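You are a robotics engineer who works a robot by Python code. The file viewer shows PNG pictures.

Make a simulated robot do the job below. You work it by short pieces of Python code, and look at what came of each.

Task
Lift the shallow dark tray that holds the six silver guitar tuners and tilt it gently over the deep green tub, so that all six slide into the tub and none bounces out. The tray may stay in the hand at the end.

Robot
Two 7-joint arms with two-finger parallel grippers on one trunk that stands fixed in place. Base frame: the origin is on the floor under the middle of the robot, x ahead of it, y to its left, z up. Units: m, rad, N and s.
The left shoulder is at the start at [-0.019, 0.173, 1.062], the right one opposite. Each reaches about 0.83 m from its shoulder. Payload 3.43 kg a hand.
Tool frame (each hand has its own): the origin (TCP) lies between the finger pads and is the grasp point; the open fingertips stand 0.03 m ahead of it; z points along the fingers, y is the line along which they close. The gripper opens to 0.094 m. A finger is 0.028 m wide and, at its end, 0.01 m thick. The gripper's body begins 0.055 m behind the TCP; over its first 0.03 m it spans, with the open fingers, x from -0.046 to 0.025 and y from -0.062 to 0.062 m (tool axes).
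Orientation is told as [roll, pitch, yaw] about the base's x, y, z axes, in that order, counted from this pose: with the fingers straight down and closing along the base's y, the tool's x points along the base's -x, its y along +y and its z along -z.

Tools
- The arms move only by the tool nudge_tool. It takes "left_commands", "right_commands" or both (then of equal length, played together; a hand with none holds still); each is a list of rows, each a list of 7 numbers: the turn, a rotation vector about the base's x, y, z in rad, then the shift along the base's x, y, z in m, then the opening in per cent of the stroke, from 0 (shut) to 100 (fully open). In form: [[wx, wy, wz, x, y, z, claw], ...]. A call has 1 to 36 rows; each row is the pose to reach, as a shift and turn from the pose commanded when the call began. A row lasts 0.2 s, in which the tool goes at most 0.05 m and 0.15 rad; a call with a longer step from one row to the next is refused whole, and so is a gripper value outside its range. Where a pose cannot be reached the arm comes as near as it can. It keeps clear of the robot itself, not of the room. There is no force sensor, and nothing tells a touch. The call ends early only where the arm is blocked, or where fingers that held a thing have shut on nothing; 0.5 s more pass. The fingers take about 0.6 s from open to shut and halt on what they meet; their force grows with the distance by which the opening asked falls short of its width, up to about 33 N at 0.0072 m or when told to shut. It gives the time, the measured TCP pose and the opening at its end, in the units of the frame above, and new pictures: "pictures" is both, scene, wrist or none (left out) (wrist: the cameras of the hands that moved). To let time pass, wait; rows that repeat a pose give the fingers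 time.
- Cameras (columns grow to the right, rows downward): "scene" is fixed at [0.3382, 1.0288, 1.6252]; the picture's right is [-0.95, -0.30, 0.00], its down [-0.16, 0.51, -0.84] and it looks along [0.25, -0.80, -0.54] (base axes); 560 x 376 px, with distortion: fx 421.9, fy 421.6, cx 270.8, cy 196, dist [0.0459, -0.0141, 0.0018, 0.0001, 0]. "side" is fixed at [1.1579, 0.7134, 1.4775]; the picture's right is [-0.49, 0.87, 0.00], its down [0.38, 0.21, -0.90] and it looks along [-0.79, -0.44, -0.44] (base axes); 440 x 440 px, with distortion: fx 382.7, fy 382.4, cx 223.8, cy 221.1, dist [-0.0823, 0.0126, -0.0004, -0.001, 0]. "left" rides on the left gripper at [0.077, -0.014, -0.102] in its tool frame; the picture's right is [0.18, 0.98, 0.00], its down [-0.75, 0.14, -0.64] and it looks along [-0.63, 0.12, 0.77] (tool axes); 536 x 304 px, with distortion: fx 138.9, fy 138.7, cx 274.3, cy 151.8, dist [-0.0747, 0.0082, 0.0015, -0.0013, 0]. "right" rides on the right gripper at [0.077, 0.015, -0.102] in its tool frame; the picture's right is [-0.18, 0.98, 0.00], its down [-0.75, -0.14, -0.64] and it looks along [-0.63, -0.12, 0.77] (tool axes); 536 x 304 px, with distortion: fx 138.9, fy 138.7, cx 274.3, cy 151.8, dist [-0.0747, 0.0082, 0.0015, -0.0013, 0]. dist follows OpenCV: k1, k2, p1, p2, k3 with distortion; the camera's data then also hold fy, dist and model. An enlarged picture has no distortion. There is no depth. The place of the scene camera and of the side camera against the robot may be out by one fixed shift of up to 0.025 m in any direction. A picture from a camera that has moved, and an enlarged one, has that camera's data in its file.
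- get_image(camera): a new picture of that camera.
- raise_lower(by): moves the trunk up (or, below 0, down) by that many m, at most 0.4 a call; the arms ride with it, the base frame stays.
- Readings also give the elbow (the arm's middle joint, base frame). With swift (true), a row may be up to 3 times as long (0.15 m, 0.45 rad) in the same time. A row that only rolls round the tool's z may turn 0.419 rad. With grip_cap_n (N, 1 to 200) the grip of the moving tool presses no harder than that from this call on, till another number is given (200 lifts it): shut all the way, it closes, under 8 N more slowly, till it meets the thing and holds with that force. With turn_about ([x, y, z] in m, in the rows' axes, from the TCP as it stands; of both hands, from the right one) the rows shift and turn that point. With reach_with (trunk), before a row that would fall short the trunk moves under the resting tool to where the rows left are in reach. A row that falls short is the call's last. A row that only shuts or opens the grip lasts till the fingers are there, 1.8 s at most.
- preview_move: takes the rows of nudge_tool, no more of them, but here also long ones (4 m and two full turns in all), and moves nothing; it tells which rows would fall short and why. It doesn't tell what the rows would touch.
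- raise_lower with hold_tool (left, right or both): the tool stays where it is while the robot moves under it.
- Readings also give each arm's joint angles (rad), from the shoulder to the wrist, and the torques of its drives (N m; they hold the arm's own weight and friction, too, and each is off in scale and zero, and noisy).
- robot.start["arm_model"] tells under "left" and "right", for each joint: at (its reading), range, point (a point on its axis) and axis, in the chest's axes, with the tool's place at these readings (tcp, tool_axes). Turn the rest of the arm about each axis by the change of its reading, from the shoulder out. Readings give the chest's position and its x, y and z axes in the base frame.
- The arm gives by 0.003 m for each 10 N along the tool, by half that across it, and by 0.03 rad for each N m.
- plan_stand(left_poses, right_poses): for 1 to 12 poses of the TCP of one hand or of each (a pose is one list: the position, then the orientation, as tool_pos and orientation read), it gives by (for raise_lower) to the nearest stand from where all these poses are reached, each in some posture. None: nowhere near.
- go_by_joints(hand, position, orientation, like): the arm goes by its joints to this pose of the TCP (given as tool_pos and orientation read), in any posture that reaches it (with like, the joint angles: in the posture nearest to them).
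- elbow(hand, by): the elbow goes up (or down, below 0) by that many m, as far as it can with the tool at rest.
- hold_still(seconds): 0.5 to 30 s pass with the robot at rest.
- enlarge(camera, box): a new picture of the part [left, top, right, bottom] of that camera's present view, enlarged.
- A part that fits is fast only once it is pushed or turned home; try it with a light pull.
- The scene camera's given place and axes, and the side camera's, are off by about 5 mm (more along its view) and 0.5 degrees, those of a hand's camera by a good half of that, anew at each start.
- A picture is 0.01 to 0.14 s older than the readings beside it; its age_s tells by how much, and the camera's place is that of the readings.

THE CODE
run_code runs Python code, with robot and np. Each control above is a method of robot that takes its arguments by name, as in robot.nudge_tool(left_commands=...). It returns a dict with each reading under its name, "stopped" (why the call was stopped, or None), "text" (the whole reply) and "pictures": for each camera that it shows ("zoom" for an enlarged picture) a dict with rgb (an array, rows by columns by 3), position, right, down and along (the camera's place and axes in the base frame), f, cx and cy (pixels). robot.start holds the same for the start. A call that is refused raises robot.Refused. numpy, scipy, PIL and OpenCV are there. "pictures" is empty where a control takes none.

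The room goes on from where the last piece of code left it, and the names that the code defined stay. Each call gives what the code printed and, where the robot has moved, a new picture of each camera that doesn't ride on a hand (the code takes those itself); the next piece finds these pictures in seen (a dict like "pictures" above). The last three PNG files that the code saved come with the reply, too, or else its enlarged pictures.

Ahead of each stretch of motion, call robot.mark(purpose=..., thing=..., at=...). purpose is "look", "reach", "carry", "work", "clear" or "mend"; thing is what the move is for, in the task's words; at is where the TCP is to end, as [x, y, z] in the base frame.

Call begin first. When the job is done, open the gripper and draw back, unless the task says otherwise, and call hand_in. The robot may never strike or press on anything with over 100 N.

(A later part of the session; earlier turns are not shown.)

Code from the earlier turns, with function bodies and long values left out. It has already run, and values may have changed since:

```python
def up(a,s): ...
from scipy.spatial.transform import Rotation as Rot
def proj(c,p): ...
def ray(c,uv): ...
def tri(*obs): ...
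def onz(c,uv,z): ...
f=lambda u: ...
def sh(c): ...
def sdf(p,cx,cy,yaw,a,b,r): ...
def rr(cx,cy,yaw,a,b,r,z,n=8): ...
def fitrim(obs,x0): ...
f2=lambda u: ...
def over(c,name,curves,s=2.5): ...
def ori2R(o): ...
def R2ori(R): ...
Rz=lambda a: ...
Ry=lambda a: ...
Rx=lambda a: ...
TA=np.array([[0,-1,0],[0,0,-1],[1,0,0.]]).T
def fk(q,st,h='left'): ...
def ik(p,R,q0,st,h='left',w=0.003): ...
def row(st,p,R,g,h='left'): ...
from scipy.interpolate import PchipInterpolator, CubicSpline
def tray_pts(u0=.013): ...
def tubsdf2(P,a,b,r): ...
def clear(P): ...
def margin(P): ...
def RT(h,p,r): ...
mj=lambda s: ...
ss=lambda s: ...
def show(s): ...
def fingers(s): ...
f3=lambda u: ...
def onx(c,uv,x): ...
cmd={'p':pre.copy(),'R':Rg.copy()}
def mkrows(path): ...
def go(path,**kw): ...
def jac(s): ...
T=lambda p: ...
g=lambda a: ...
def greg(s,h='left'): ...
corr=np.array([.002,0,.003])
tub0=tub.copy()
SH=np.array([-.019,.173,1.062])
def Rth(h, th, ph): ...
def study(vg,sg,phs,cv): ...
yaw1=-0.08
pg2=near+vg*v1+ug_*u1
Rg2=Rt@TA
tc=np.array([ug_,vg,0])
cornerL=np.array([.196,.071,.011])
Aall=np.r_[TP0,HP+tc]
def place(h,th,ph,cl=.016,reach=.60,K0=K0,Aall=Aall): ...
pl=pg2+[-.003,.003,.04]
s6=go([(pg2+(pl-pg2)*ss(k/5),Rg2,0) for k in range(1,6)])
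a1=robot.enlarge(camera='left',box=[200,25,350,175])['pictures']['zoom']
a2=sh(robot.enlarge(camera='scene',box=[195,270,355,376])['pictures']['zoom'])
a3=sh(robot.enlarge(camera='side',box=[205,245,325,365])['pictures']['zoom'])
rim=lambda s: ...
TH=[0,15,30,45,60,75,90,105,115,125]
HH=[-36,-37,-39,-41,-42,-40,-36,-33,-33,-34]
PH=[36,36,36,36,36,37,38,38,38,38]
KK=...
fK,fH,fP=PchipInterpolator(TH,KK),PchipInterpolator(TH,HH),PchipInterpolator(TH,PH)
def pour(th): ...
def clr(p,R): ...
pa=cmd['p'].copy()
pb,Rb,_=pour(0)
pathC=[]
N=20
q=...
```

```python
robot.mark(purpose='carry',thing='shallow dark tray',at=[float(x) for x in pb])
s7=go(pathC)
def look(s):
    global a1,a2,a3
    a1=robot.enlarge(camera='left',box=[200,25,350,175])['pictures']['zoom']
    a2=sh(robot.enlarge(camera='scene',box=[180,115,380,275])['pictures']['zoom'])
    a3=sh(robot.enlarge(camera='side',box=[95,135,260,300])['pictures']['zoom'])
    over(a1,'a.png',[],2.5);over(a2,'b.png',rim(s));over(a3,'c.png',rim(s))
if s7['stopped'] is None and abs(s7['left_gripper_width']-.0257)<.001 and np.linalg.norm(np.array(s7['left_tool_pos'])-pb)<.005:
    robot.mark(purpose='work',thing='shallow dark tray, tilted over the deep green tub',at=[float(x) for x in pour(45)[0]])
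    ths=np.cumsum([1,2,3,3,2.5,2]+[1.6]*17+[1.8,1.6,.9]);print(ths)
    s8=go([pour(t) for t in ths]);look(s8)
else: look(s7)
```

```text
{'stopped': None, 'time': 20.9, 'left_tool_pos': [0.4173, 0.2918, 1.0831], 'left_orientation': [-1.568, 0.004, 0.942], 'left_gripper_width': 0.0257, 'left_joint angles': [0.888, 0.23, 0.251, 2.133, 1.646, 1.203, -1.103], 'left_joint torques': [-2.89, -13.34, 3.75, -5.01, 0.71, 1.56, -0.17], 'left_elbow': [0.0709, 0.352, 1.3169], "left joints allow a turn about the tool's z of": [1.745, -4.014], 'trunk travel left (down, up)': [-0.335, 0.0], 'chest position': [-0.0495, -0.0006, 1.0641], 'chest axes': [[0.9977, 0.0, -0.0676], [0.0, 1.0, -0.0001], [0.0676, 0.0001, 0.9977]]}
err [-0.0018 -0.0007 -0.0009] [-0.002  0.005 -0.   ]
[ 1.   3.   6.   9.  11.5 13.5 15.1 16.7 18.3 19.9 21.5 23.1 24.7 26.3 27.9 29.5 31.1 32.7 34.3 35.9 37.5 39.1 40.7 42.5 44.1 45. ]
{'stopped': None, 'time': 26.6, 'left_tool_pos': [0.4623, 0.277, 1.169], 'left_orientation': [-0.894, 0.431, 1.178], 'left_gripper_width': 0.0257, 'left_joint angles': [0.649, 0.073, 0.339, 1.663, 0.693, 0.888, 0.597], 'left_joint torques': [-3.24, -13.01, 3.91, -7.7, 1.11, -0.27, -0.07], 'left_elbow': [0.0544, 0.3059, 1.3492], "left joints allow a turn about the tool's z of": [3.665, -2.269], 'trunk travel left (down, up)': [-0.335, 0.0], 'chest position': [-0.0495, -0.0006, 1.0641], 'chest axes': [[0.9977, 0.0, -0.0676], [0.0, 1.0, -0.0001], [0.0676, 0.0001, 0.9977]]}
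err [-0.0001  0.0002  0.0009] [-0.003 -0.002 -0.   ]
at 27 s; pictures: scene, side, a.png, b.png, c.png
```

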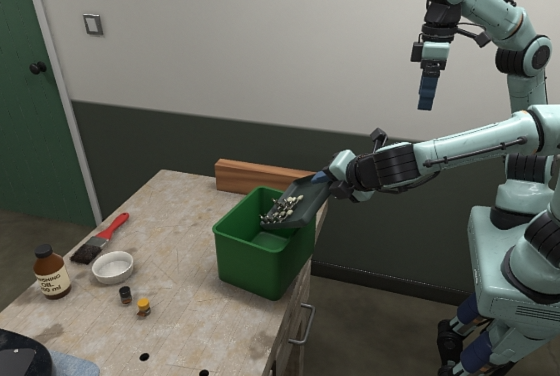

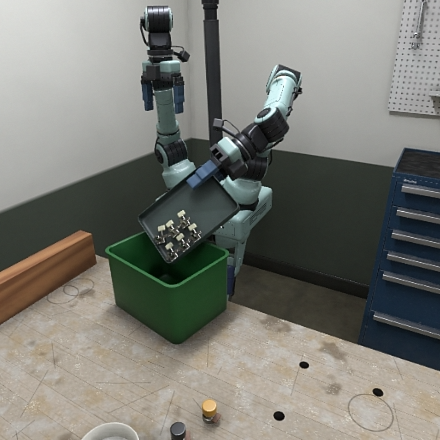

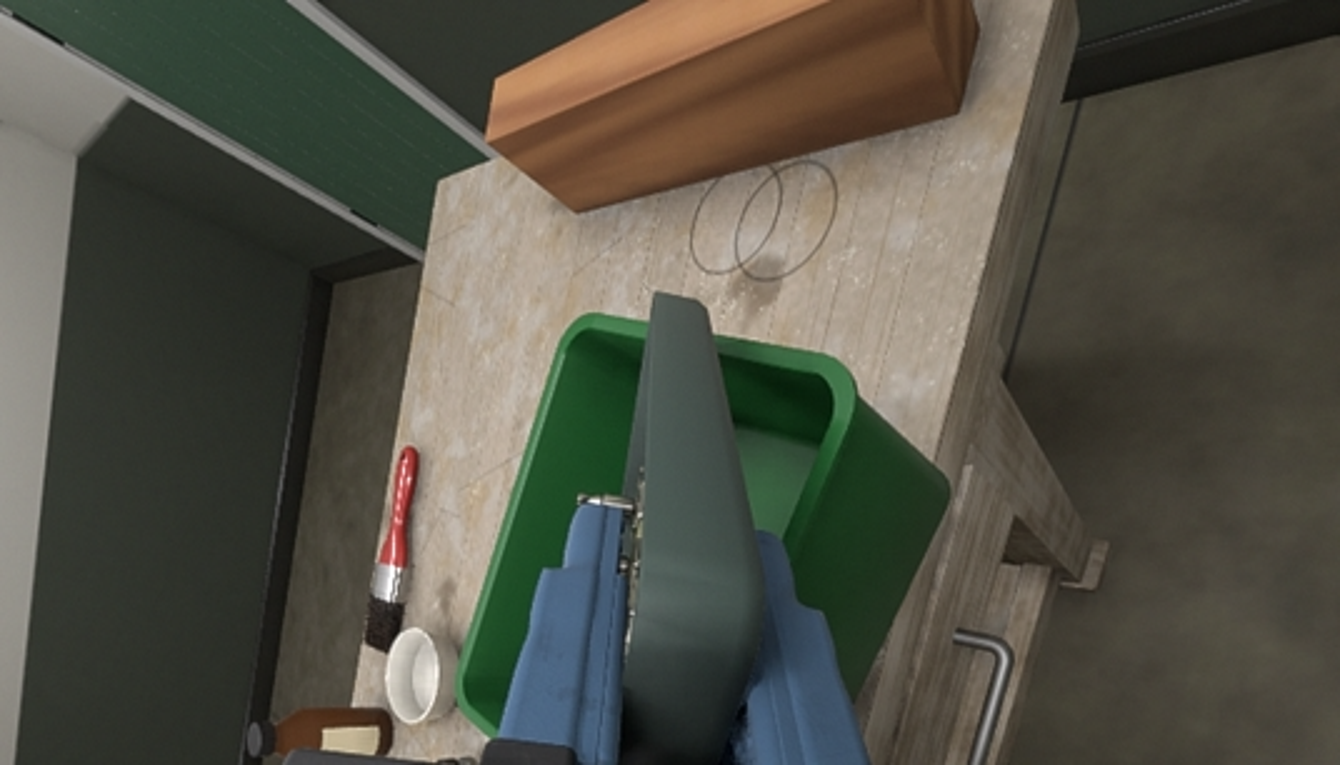

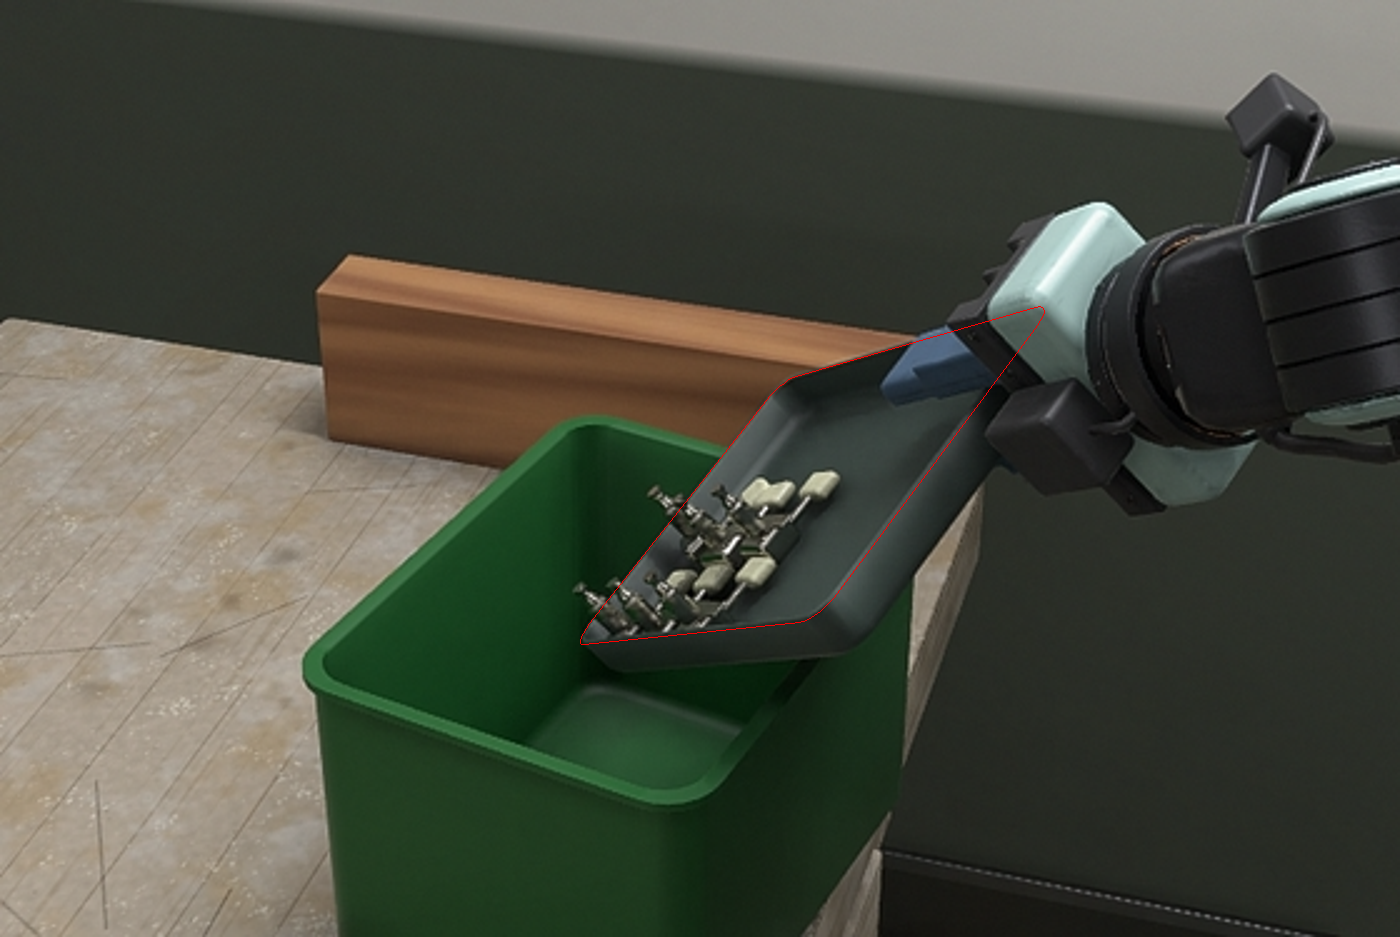

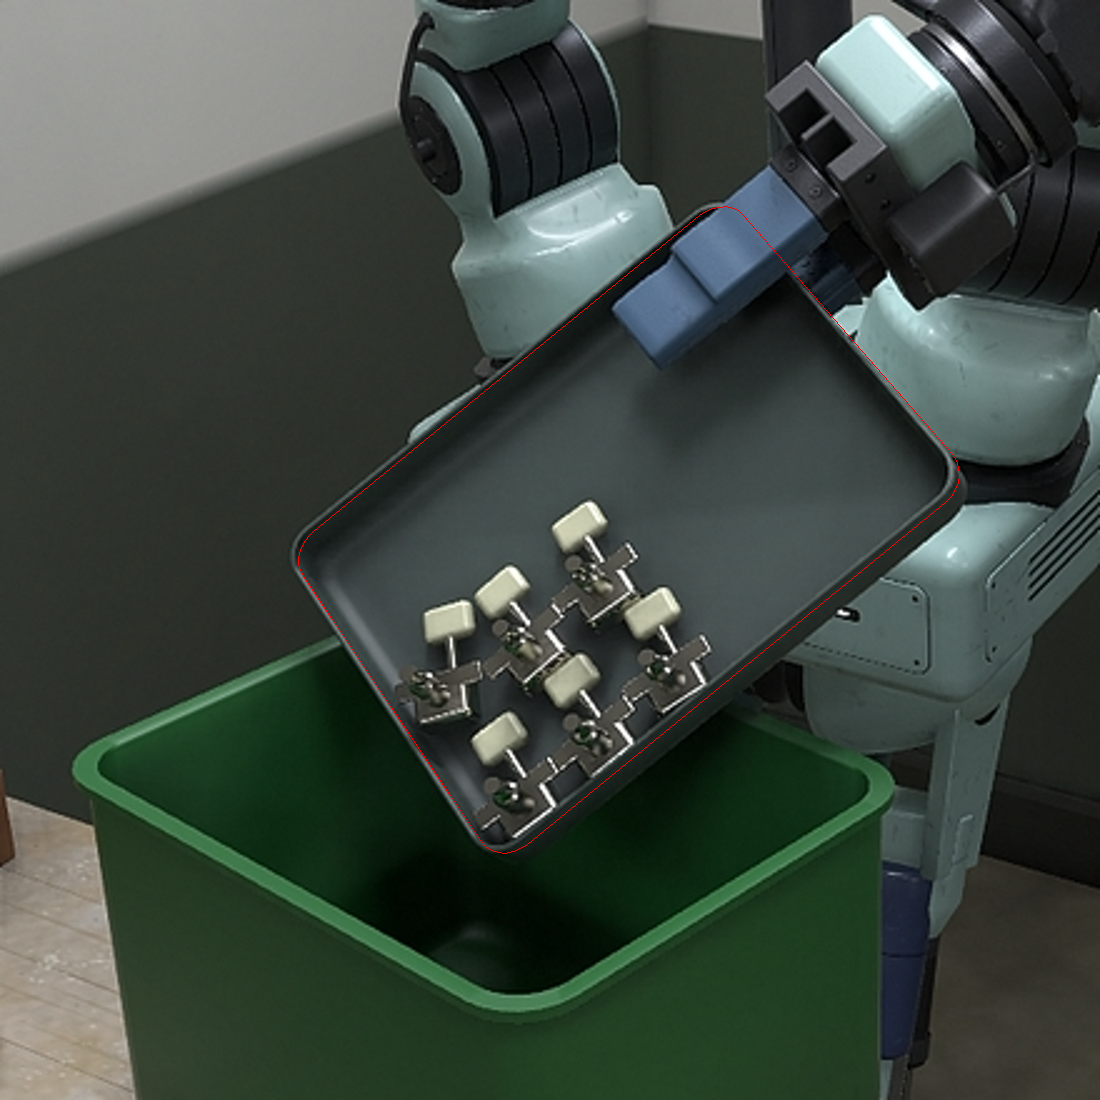

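```python
def intray(c,uv,s,n):
    R=ori2R(s['left_orientation'])@TA.T;o,v=ray(c,uv);o=R.T@(o+corr-s['left_tool_pos'])+tc;v=R.T@v
    return o+v*(n-o[2])/v[2]
TU=np.array([intray(a3,f(u),s8,.004) for u in [(440,695),(527,650),(602,583),(522,803),(598,742),(672,675)]]);print(TU.round(3))
for th in range(45,126,10):
    p,R,_=pour(th);R=R@TA.T;n=R[:,2].copy();n[2]=0;W=(TU-tc)@R.T+p
    print(th,margin(W+n*.007).round(3),margin(W+n*.04).round(3),W[:,2].round(3))
```

```text
[[0.185 0.006 0.004]
 [0.152 0.014 0.004]
 [0.118 0.012 0.004]
 [0.183 0.058 0.004]
 [0.151 0.058 0.004]
 [0.118 0.057 0.004]]
45 [0.074 0.052 0.028 0.081 0.059 0.036] [0.067 0.074 0.05  0.058 0.074 0.058] [1.059 1.075 1.095 1.039 1.057 1.077]
55 [0.073 0.059 0.037 0.08  0.06  0.039] [0.058 0.079 0.062 0.057 0.073 0.062] [1.054 1.073 1.096 1.031 1.052 1.075]
65 [0.072 0.067 0.048 0.078 0.059 0.04 ] [0.049 0.07  0.074 0.059 0.073 0.063] [1.053 1.073 1.099 1.027 1.05  1.075]
75 [0.066 0.075 0.057 0.074 0.056 0.039] [0.042 0.064 0.081 0.065 0.075 0.063] [1.054 1.075 1.103 1.026 1.05  1.077]
85 [0.058 0.081 0.064 0.07  0.052 0.035] [0.04  0.064 0.081 0.075 0.07  0.054] [1.055 1.076 1.104 1.025 1.05  1.077]
95 [0.052 0.077 0.068 0.069 0.051 0.034] [0.042 0.067 0.078 0.08  0.061 0.044] [1.056 1.077 1.105 1.026 1.051 1.078]
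105 [0.05  0.077 0.067 0.07  0.05  0.032] [0.048 0.074 0.07  0.072 0.052 0.034] [1.056 1.076 1.103 1.026 1.051 1.077]
115 [0.05  0.078 0.065 0.072 0.051 0.031] [0.053 0.081 0.061 0.069 0.048 0.028] [1.057 1.076 1.102 1.029 1.052 1.077]
125 [0.05  0.078 0.062 0.076 0.053 0.031] [0.056 0.079 0.056 0.07  0.047 0.025] [1.058 1.075 1.098 1.033 1.054 1.076]
at 27 s; pictures: none, as the robot has not moved
```

```python
KK[5:,0]+=[.002,.005,.005,.005,.005];KK[5:,2]+=.001
fK=PchipInterpolator(TH,KK)
ths=45+np.cumsum([1,2]+[2.4]*20+[2,1.3,.7]);pth=[pour(t) for t in ths]
print(ths[-1],min(clr(p,R) for p,R,_ in pth))
pv=robot.preview_move(left_commands=mkrows(pth+[pour(t) for t in (105,110,115,120,125)]))['text'];print(pv)
if 'every row is in reach' in pv:
    robot.mark(purpose='work',thing='shallow dark tray, tilted over the deep green tub',at=[float(x) for x in pth[-1][0]])
    s9=go(pth);look(s9)
```

```text
99.99999999999999 0.017374046826510392
every row is in reach
{'stopped': None, 'time': 32.0, 'left_tool_pos': [0.5809, 0.268, 1.2126], 'left_orientation': [0.22, 0.652, 2.908], 'left_gripper_width': 0.0257, 'left_joint angles': [0.148, 0.555, 0.152, 0.71, 0.023, 1.269, 2.662], 'left_joint torques': [-5.4, -15.68, 2.8, -6.76, 0.49, -0.55, 0.04], 'left_elbow': [0.1932, 0.2817, 1.2776], "left joints allow a turn about the tool's z of": [5.934, -0.349], 'trunk travel left (down, up)': [-0.335, 0.0], 'chest position': [-0.0495, -0.0006, 1.0641], 'chest axes': [[0.9977, 0.0, -0.0674], [0.0, 1.0, -0.0001], [0.0674, 0.0001, 0.9977]]}
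err [-0.0008 -0.0011  0.0012] [-0.    -0.001 -0.002]
at 32 s; pictures: scene, side, a.png, b.png, c.png
```

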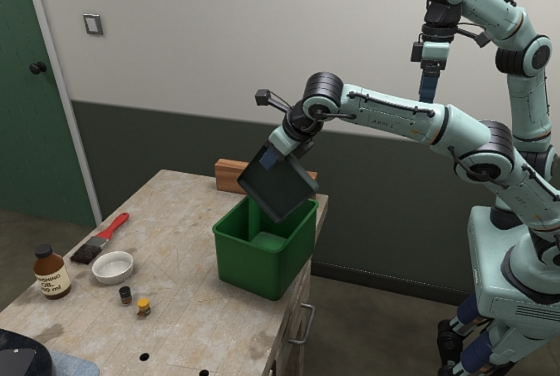

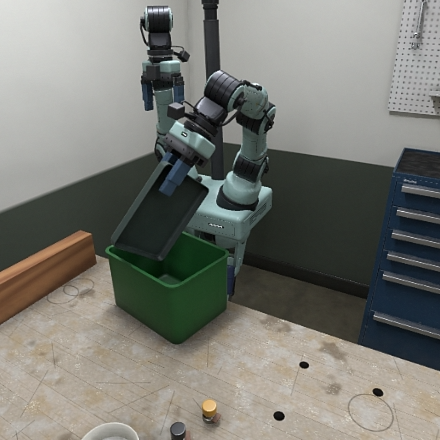

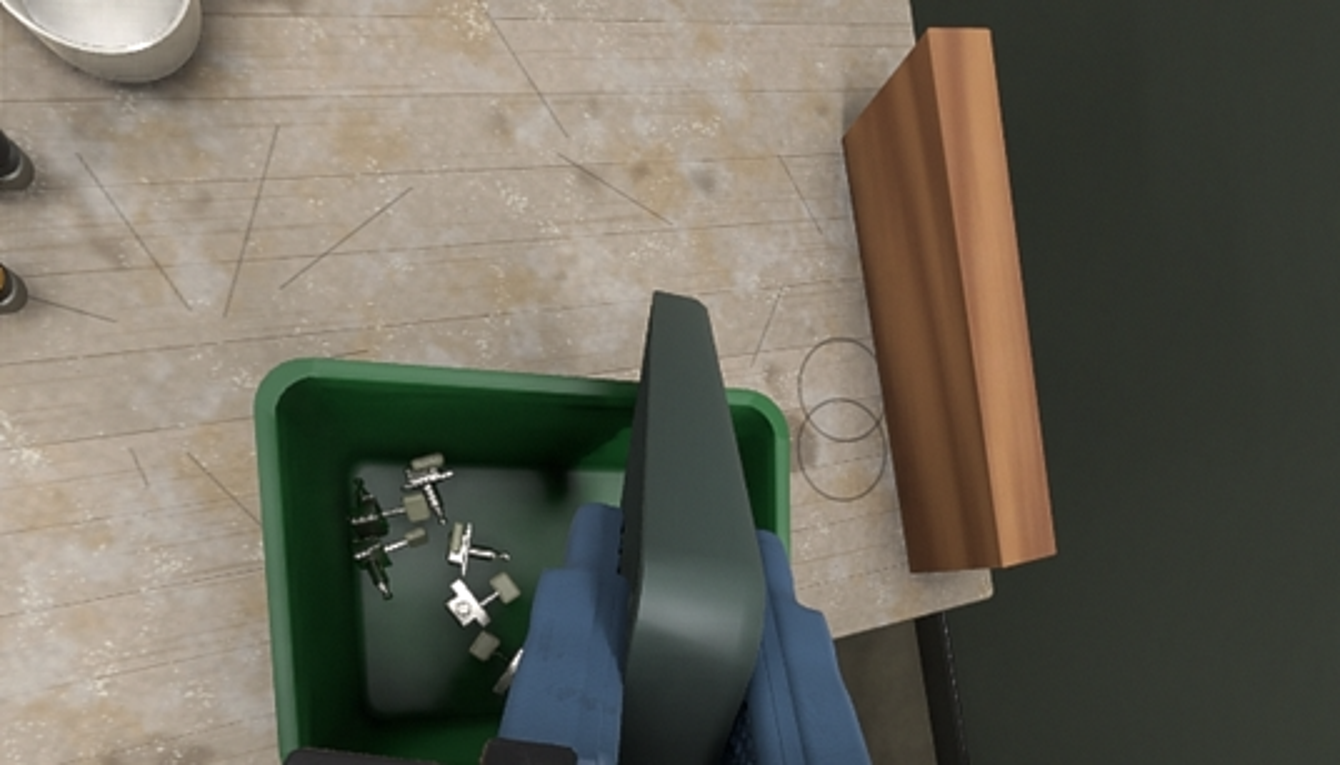

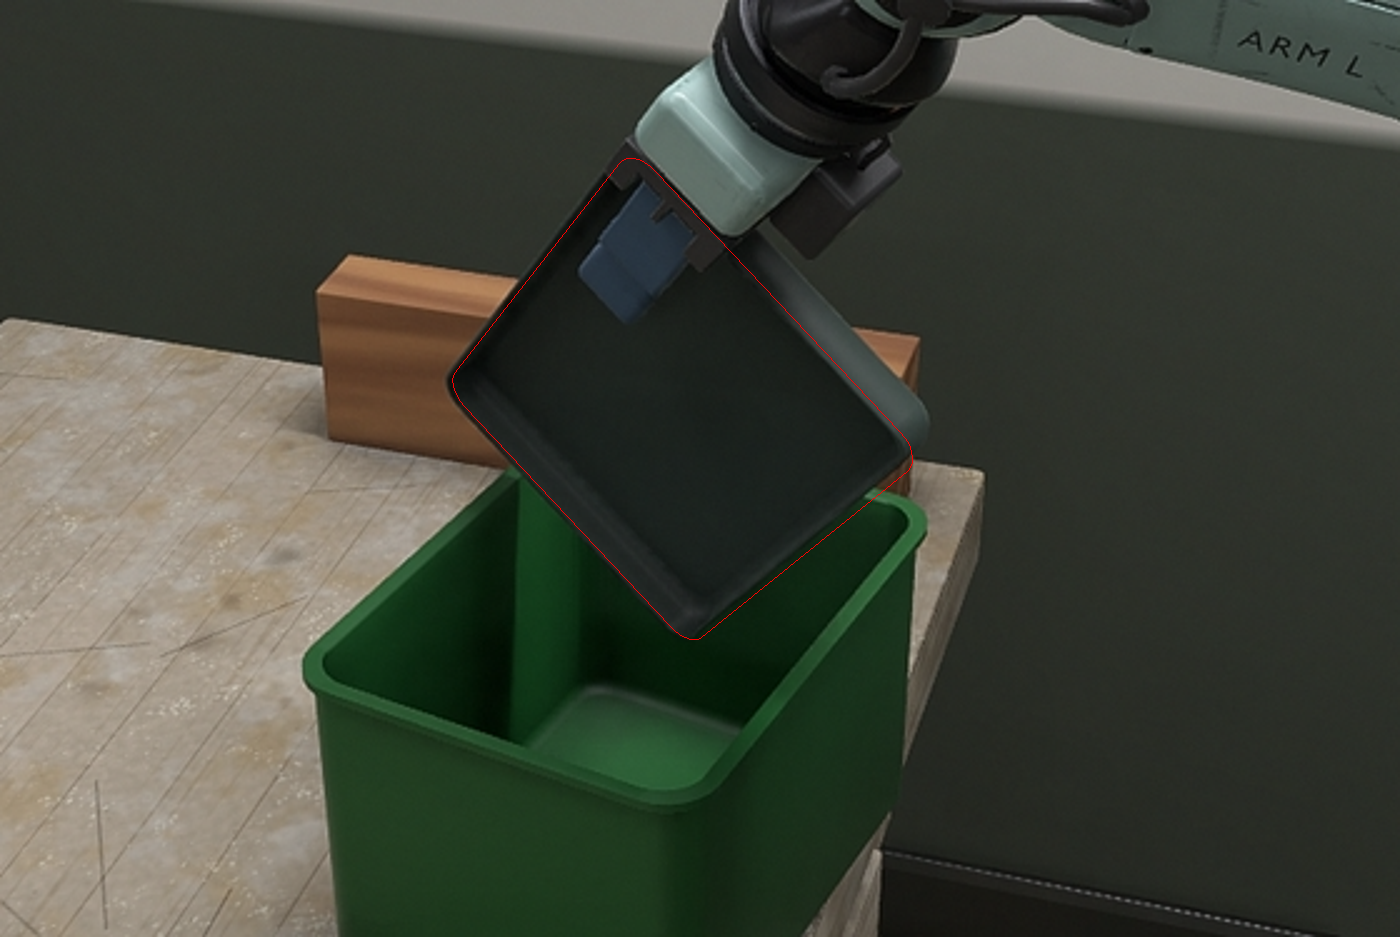

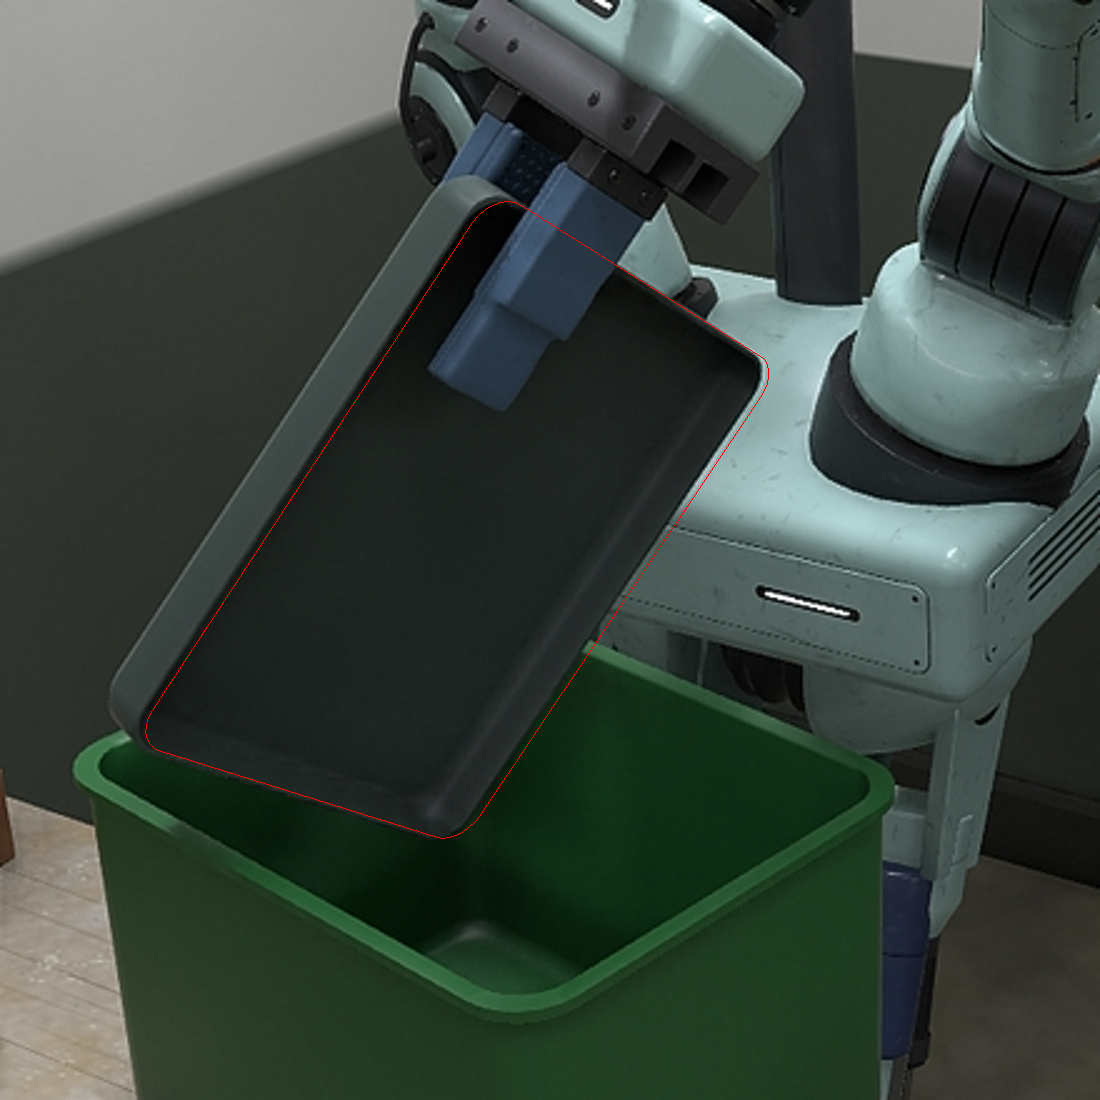

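```python
cnt=robot.enlarge(camera='left',box=[200,100,270,170])['pictures']['zoom']
up((255*(cnt['rgb']/255.)**.7).astype(np.uint8),2.5).save('count.png')
N=22;pth=[]
for k in range(1,N+1):
    s=ss(k/N);p,R,_=pour(100*(1-s))
    pth.append((p+np.array([-.03,.10,0])*ss((k-7)/(N-7))+[0,0,.06*ss((k-1)/12)],R,0))
print([round(float(clr(p,R)),3) for p,R,_ in pth],max(Rot.from_matrix(a[1]@b[1].T).magnitude() for a,b in zip(pth[1:],pth)))
print(robot.preview_move(left_commands=mkrows(pth))['text'])
```

```text
[0.018, 0.02, 0.024, 0.03, 0.032, 0.035, 0.039, 0.044, 0.048, 0.052, 0.057, 0.061, 0.061, 0.059, 0.059, 0.062, 0.066, 0.071, 0.076, 0.08, 0.082, 0.083] 0.1781041339463709
every row is in reach
at 32 s; pictures: scene, side, count.png
```

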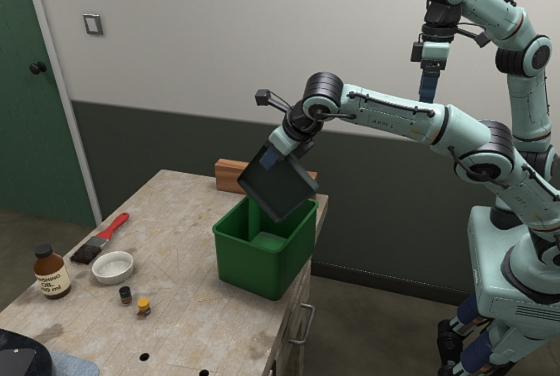

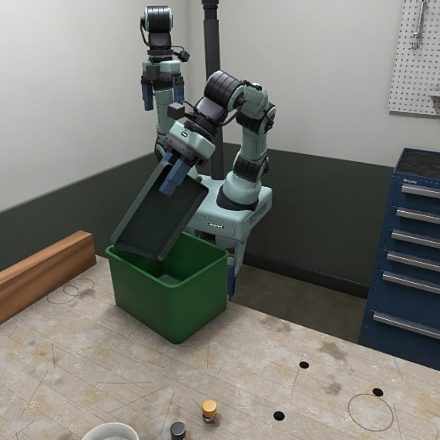

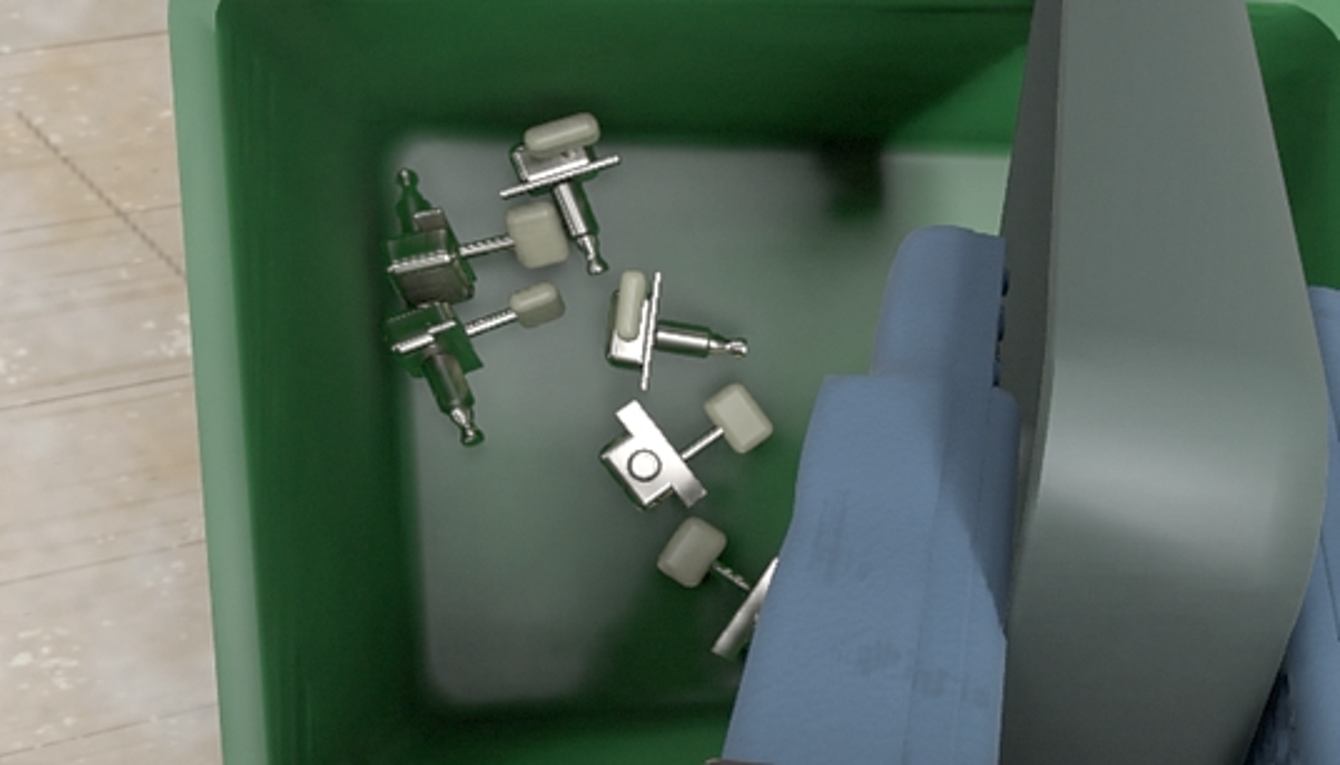

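```python
v=np.r_[1,2.2,3.3,np.linspace(4,6.2,15),5.8,4.8,3.4,2,1];S=np.cumsum(v)/v.sum();N=len(S);pth=[]
for k,s in enumerate(S,1):
    p,R,_=pour(max(0,100*(1-s)))
    pth.append((p+np.array([-.03,.10,0])*ss((k-7)/(N-7))+[0,0,.06*ss((k-1)/12)],R,0))
mx=max(Rot.from_matrix(a[1]@b[1].T).magnitude() for a,b in zip(pth[1:],pth));mc=min(clr(p,R) for p,R,_ in pth)
pv=robot.preview_move(left_commands=mkrows(pth))['text'];print(mx,mc,pv)
if mx<.15 and mc>.015 and 'every row' in pv:
    robot.mark(purpose='clear',thing='shallow dark tray',at=[float(x) for x in pth[-1][0]])
    s10=go(pth,pictures='wrist')
    up(s10['pictures']['left']['rgb'],2.5).save('a.png')
    e3=sh(robot.enlarge(camera='side',box=[80,150,330,400])['pictures']['zoom']);over(e3,'b.png',[(rr(*tub0),'red')])
```

```text
0.1403882375908606 0.018532792049751428 every row is in reach
{'stopped': None, 'time': 37.4, 'left_tool_pos': [0.3872, 0.3937, 1.1454], 'left_orientation': [-1.567, 0.003, 0.94], 'left_gripper_width': 0.0257, 'left_joint angles': [0.967, 0.164, 0.096, 1.869, 1.454, 1.421, -0.77], 'left_joint torques': [-1.72, -12.72, 2.62, -5.1, 1.05, 1.03, -0.05], 'left_elbow': [0.0511, 0.3461, 1.3287], "left joints allow a turn about the tool's z of": [2.094, -3.665], 'trunk travel left (down, up)': [-0.335, 0.0], 'chest position': [-0.0496, -0.0007, 1.0641], 'chest axes': [[0.9977, 0.0, -0.0674], [0.0, 1.0, 0.0], [0.0674, 0.0, 0.9977]]}
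err [-0.0019  0.0012  0.0014] [-0.     0.005 -0.002]
at 37 s; pictures: scene, side, a.png, b.png
```

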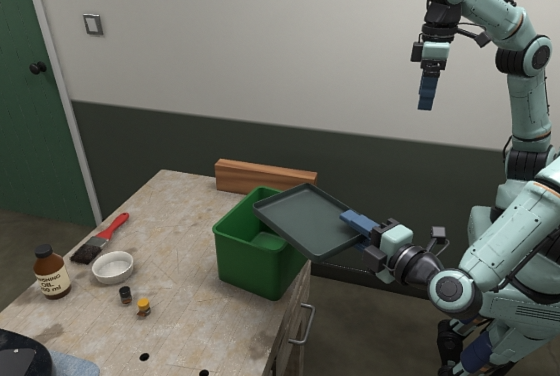

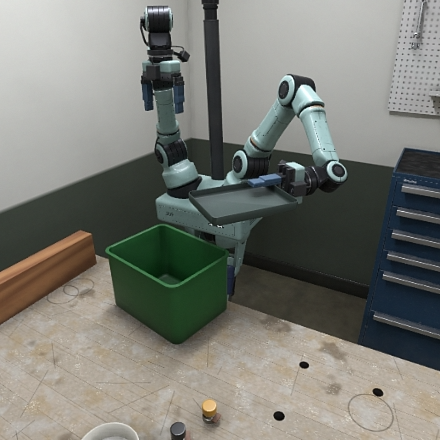

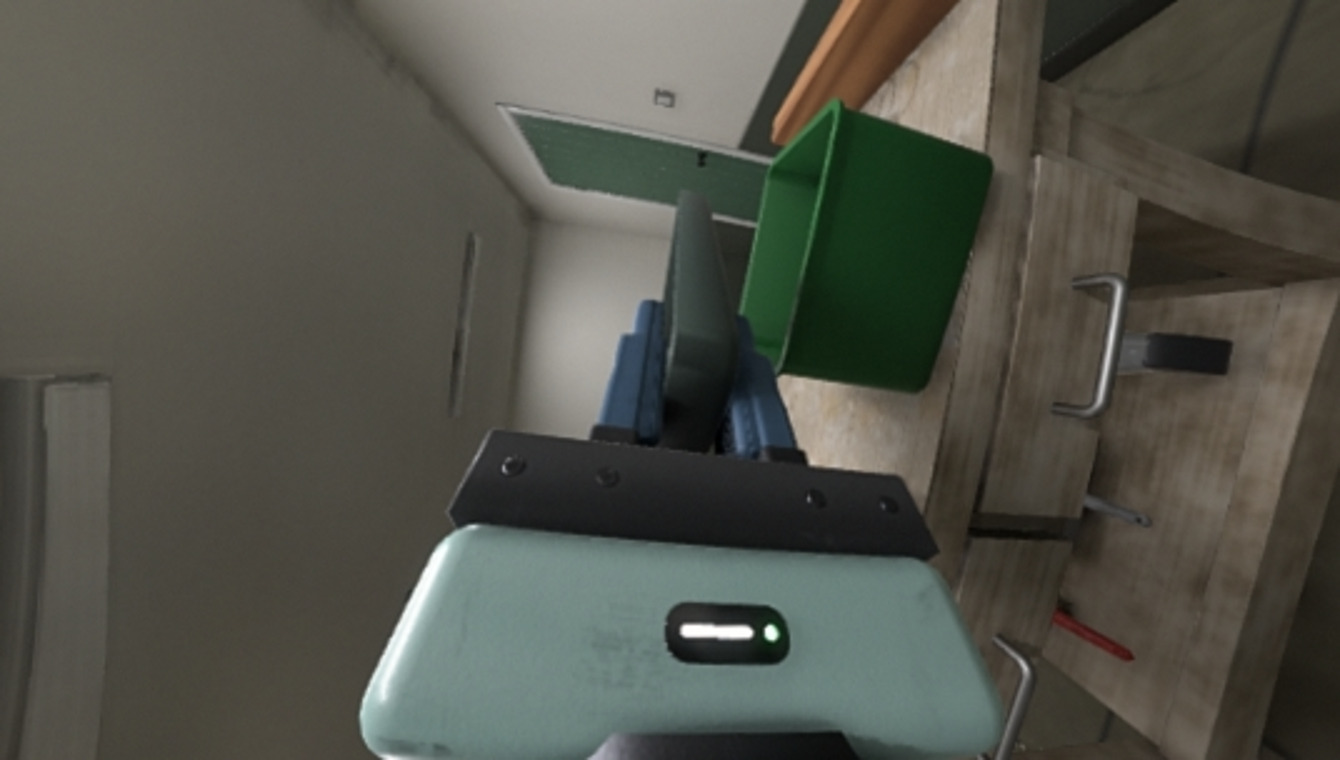

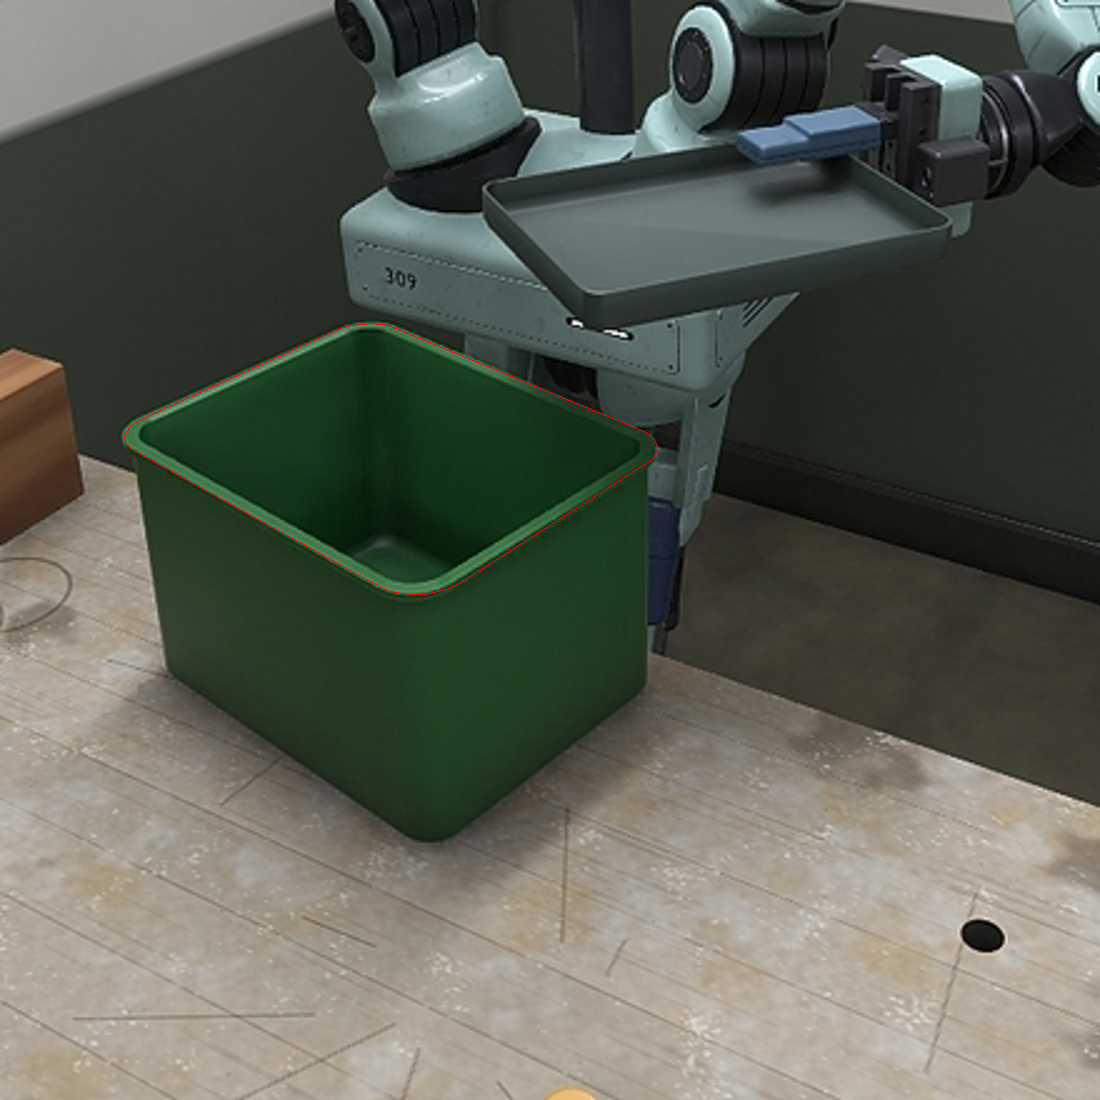

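Request:
hand_in()

```text
Handed in.
```

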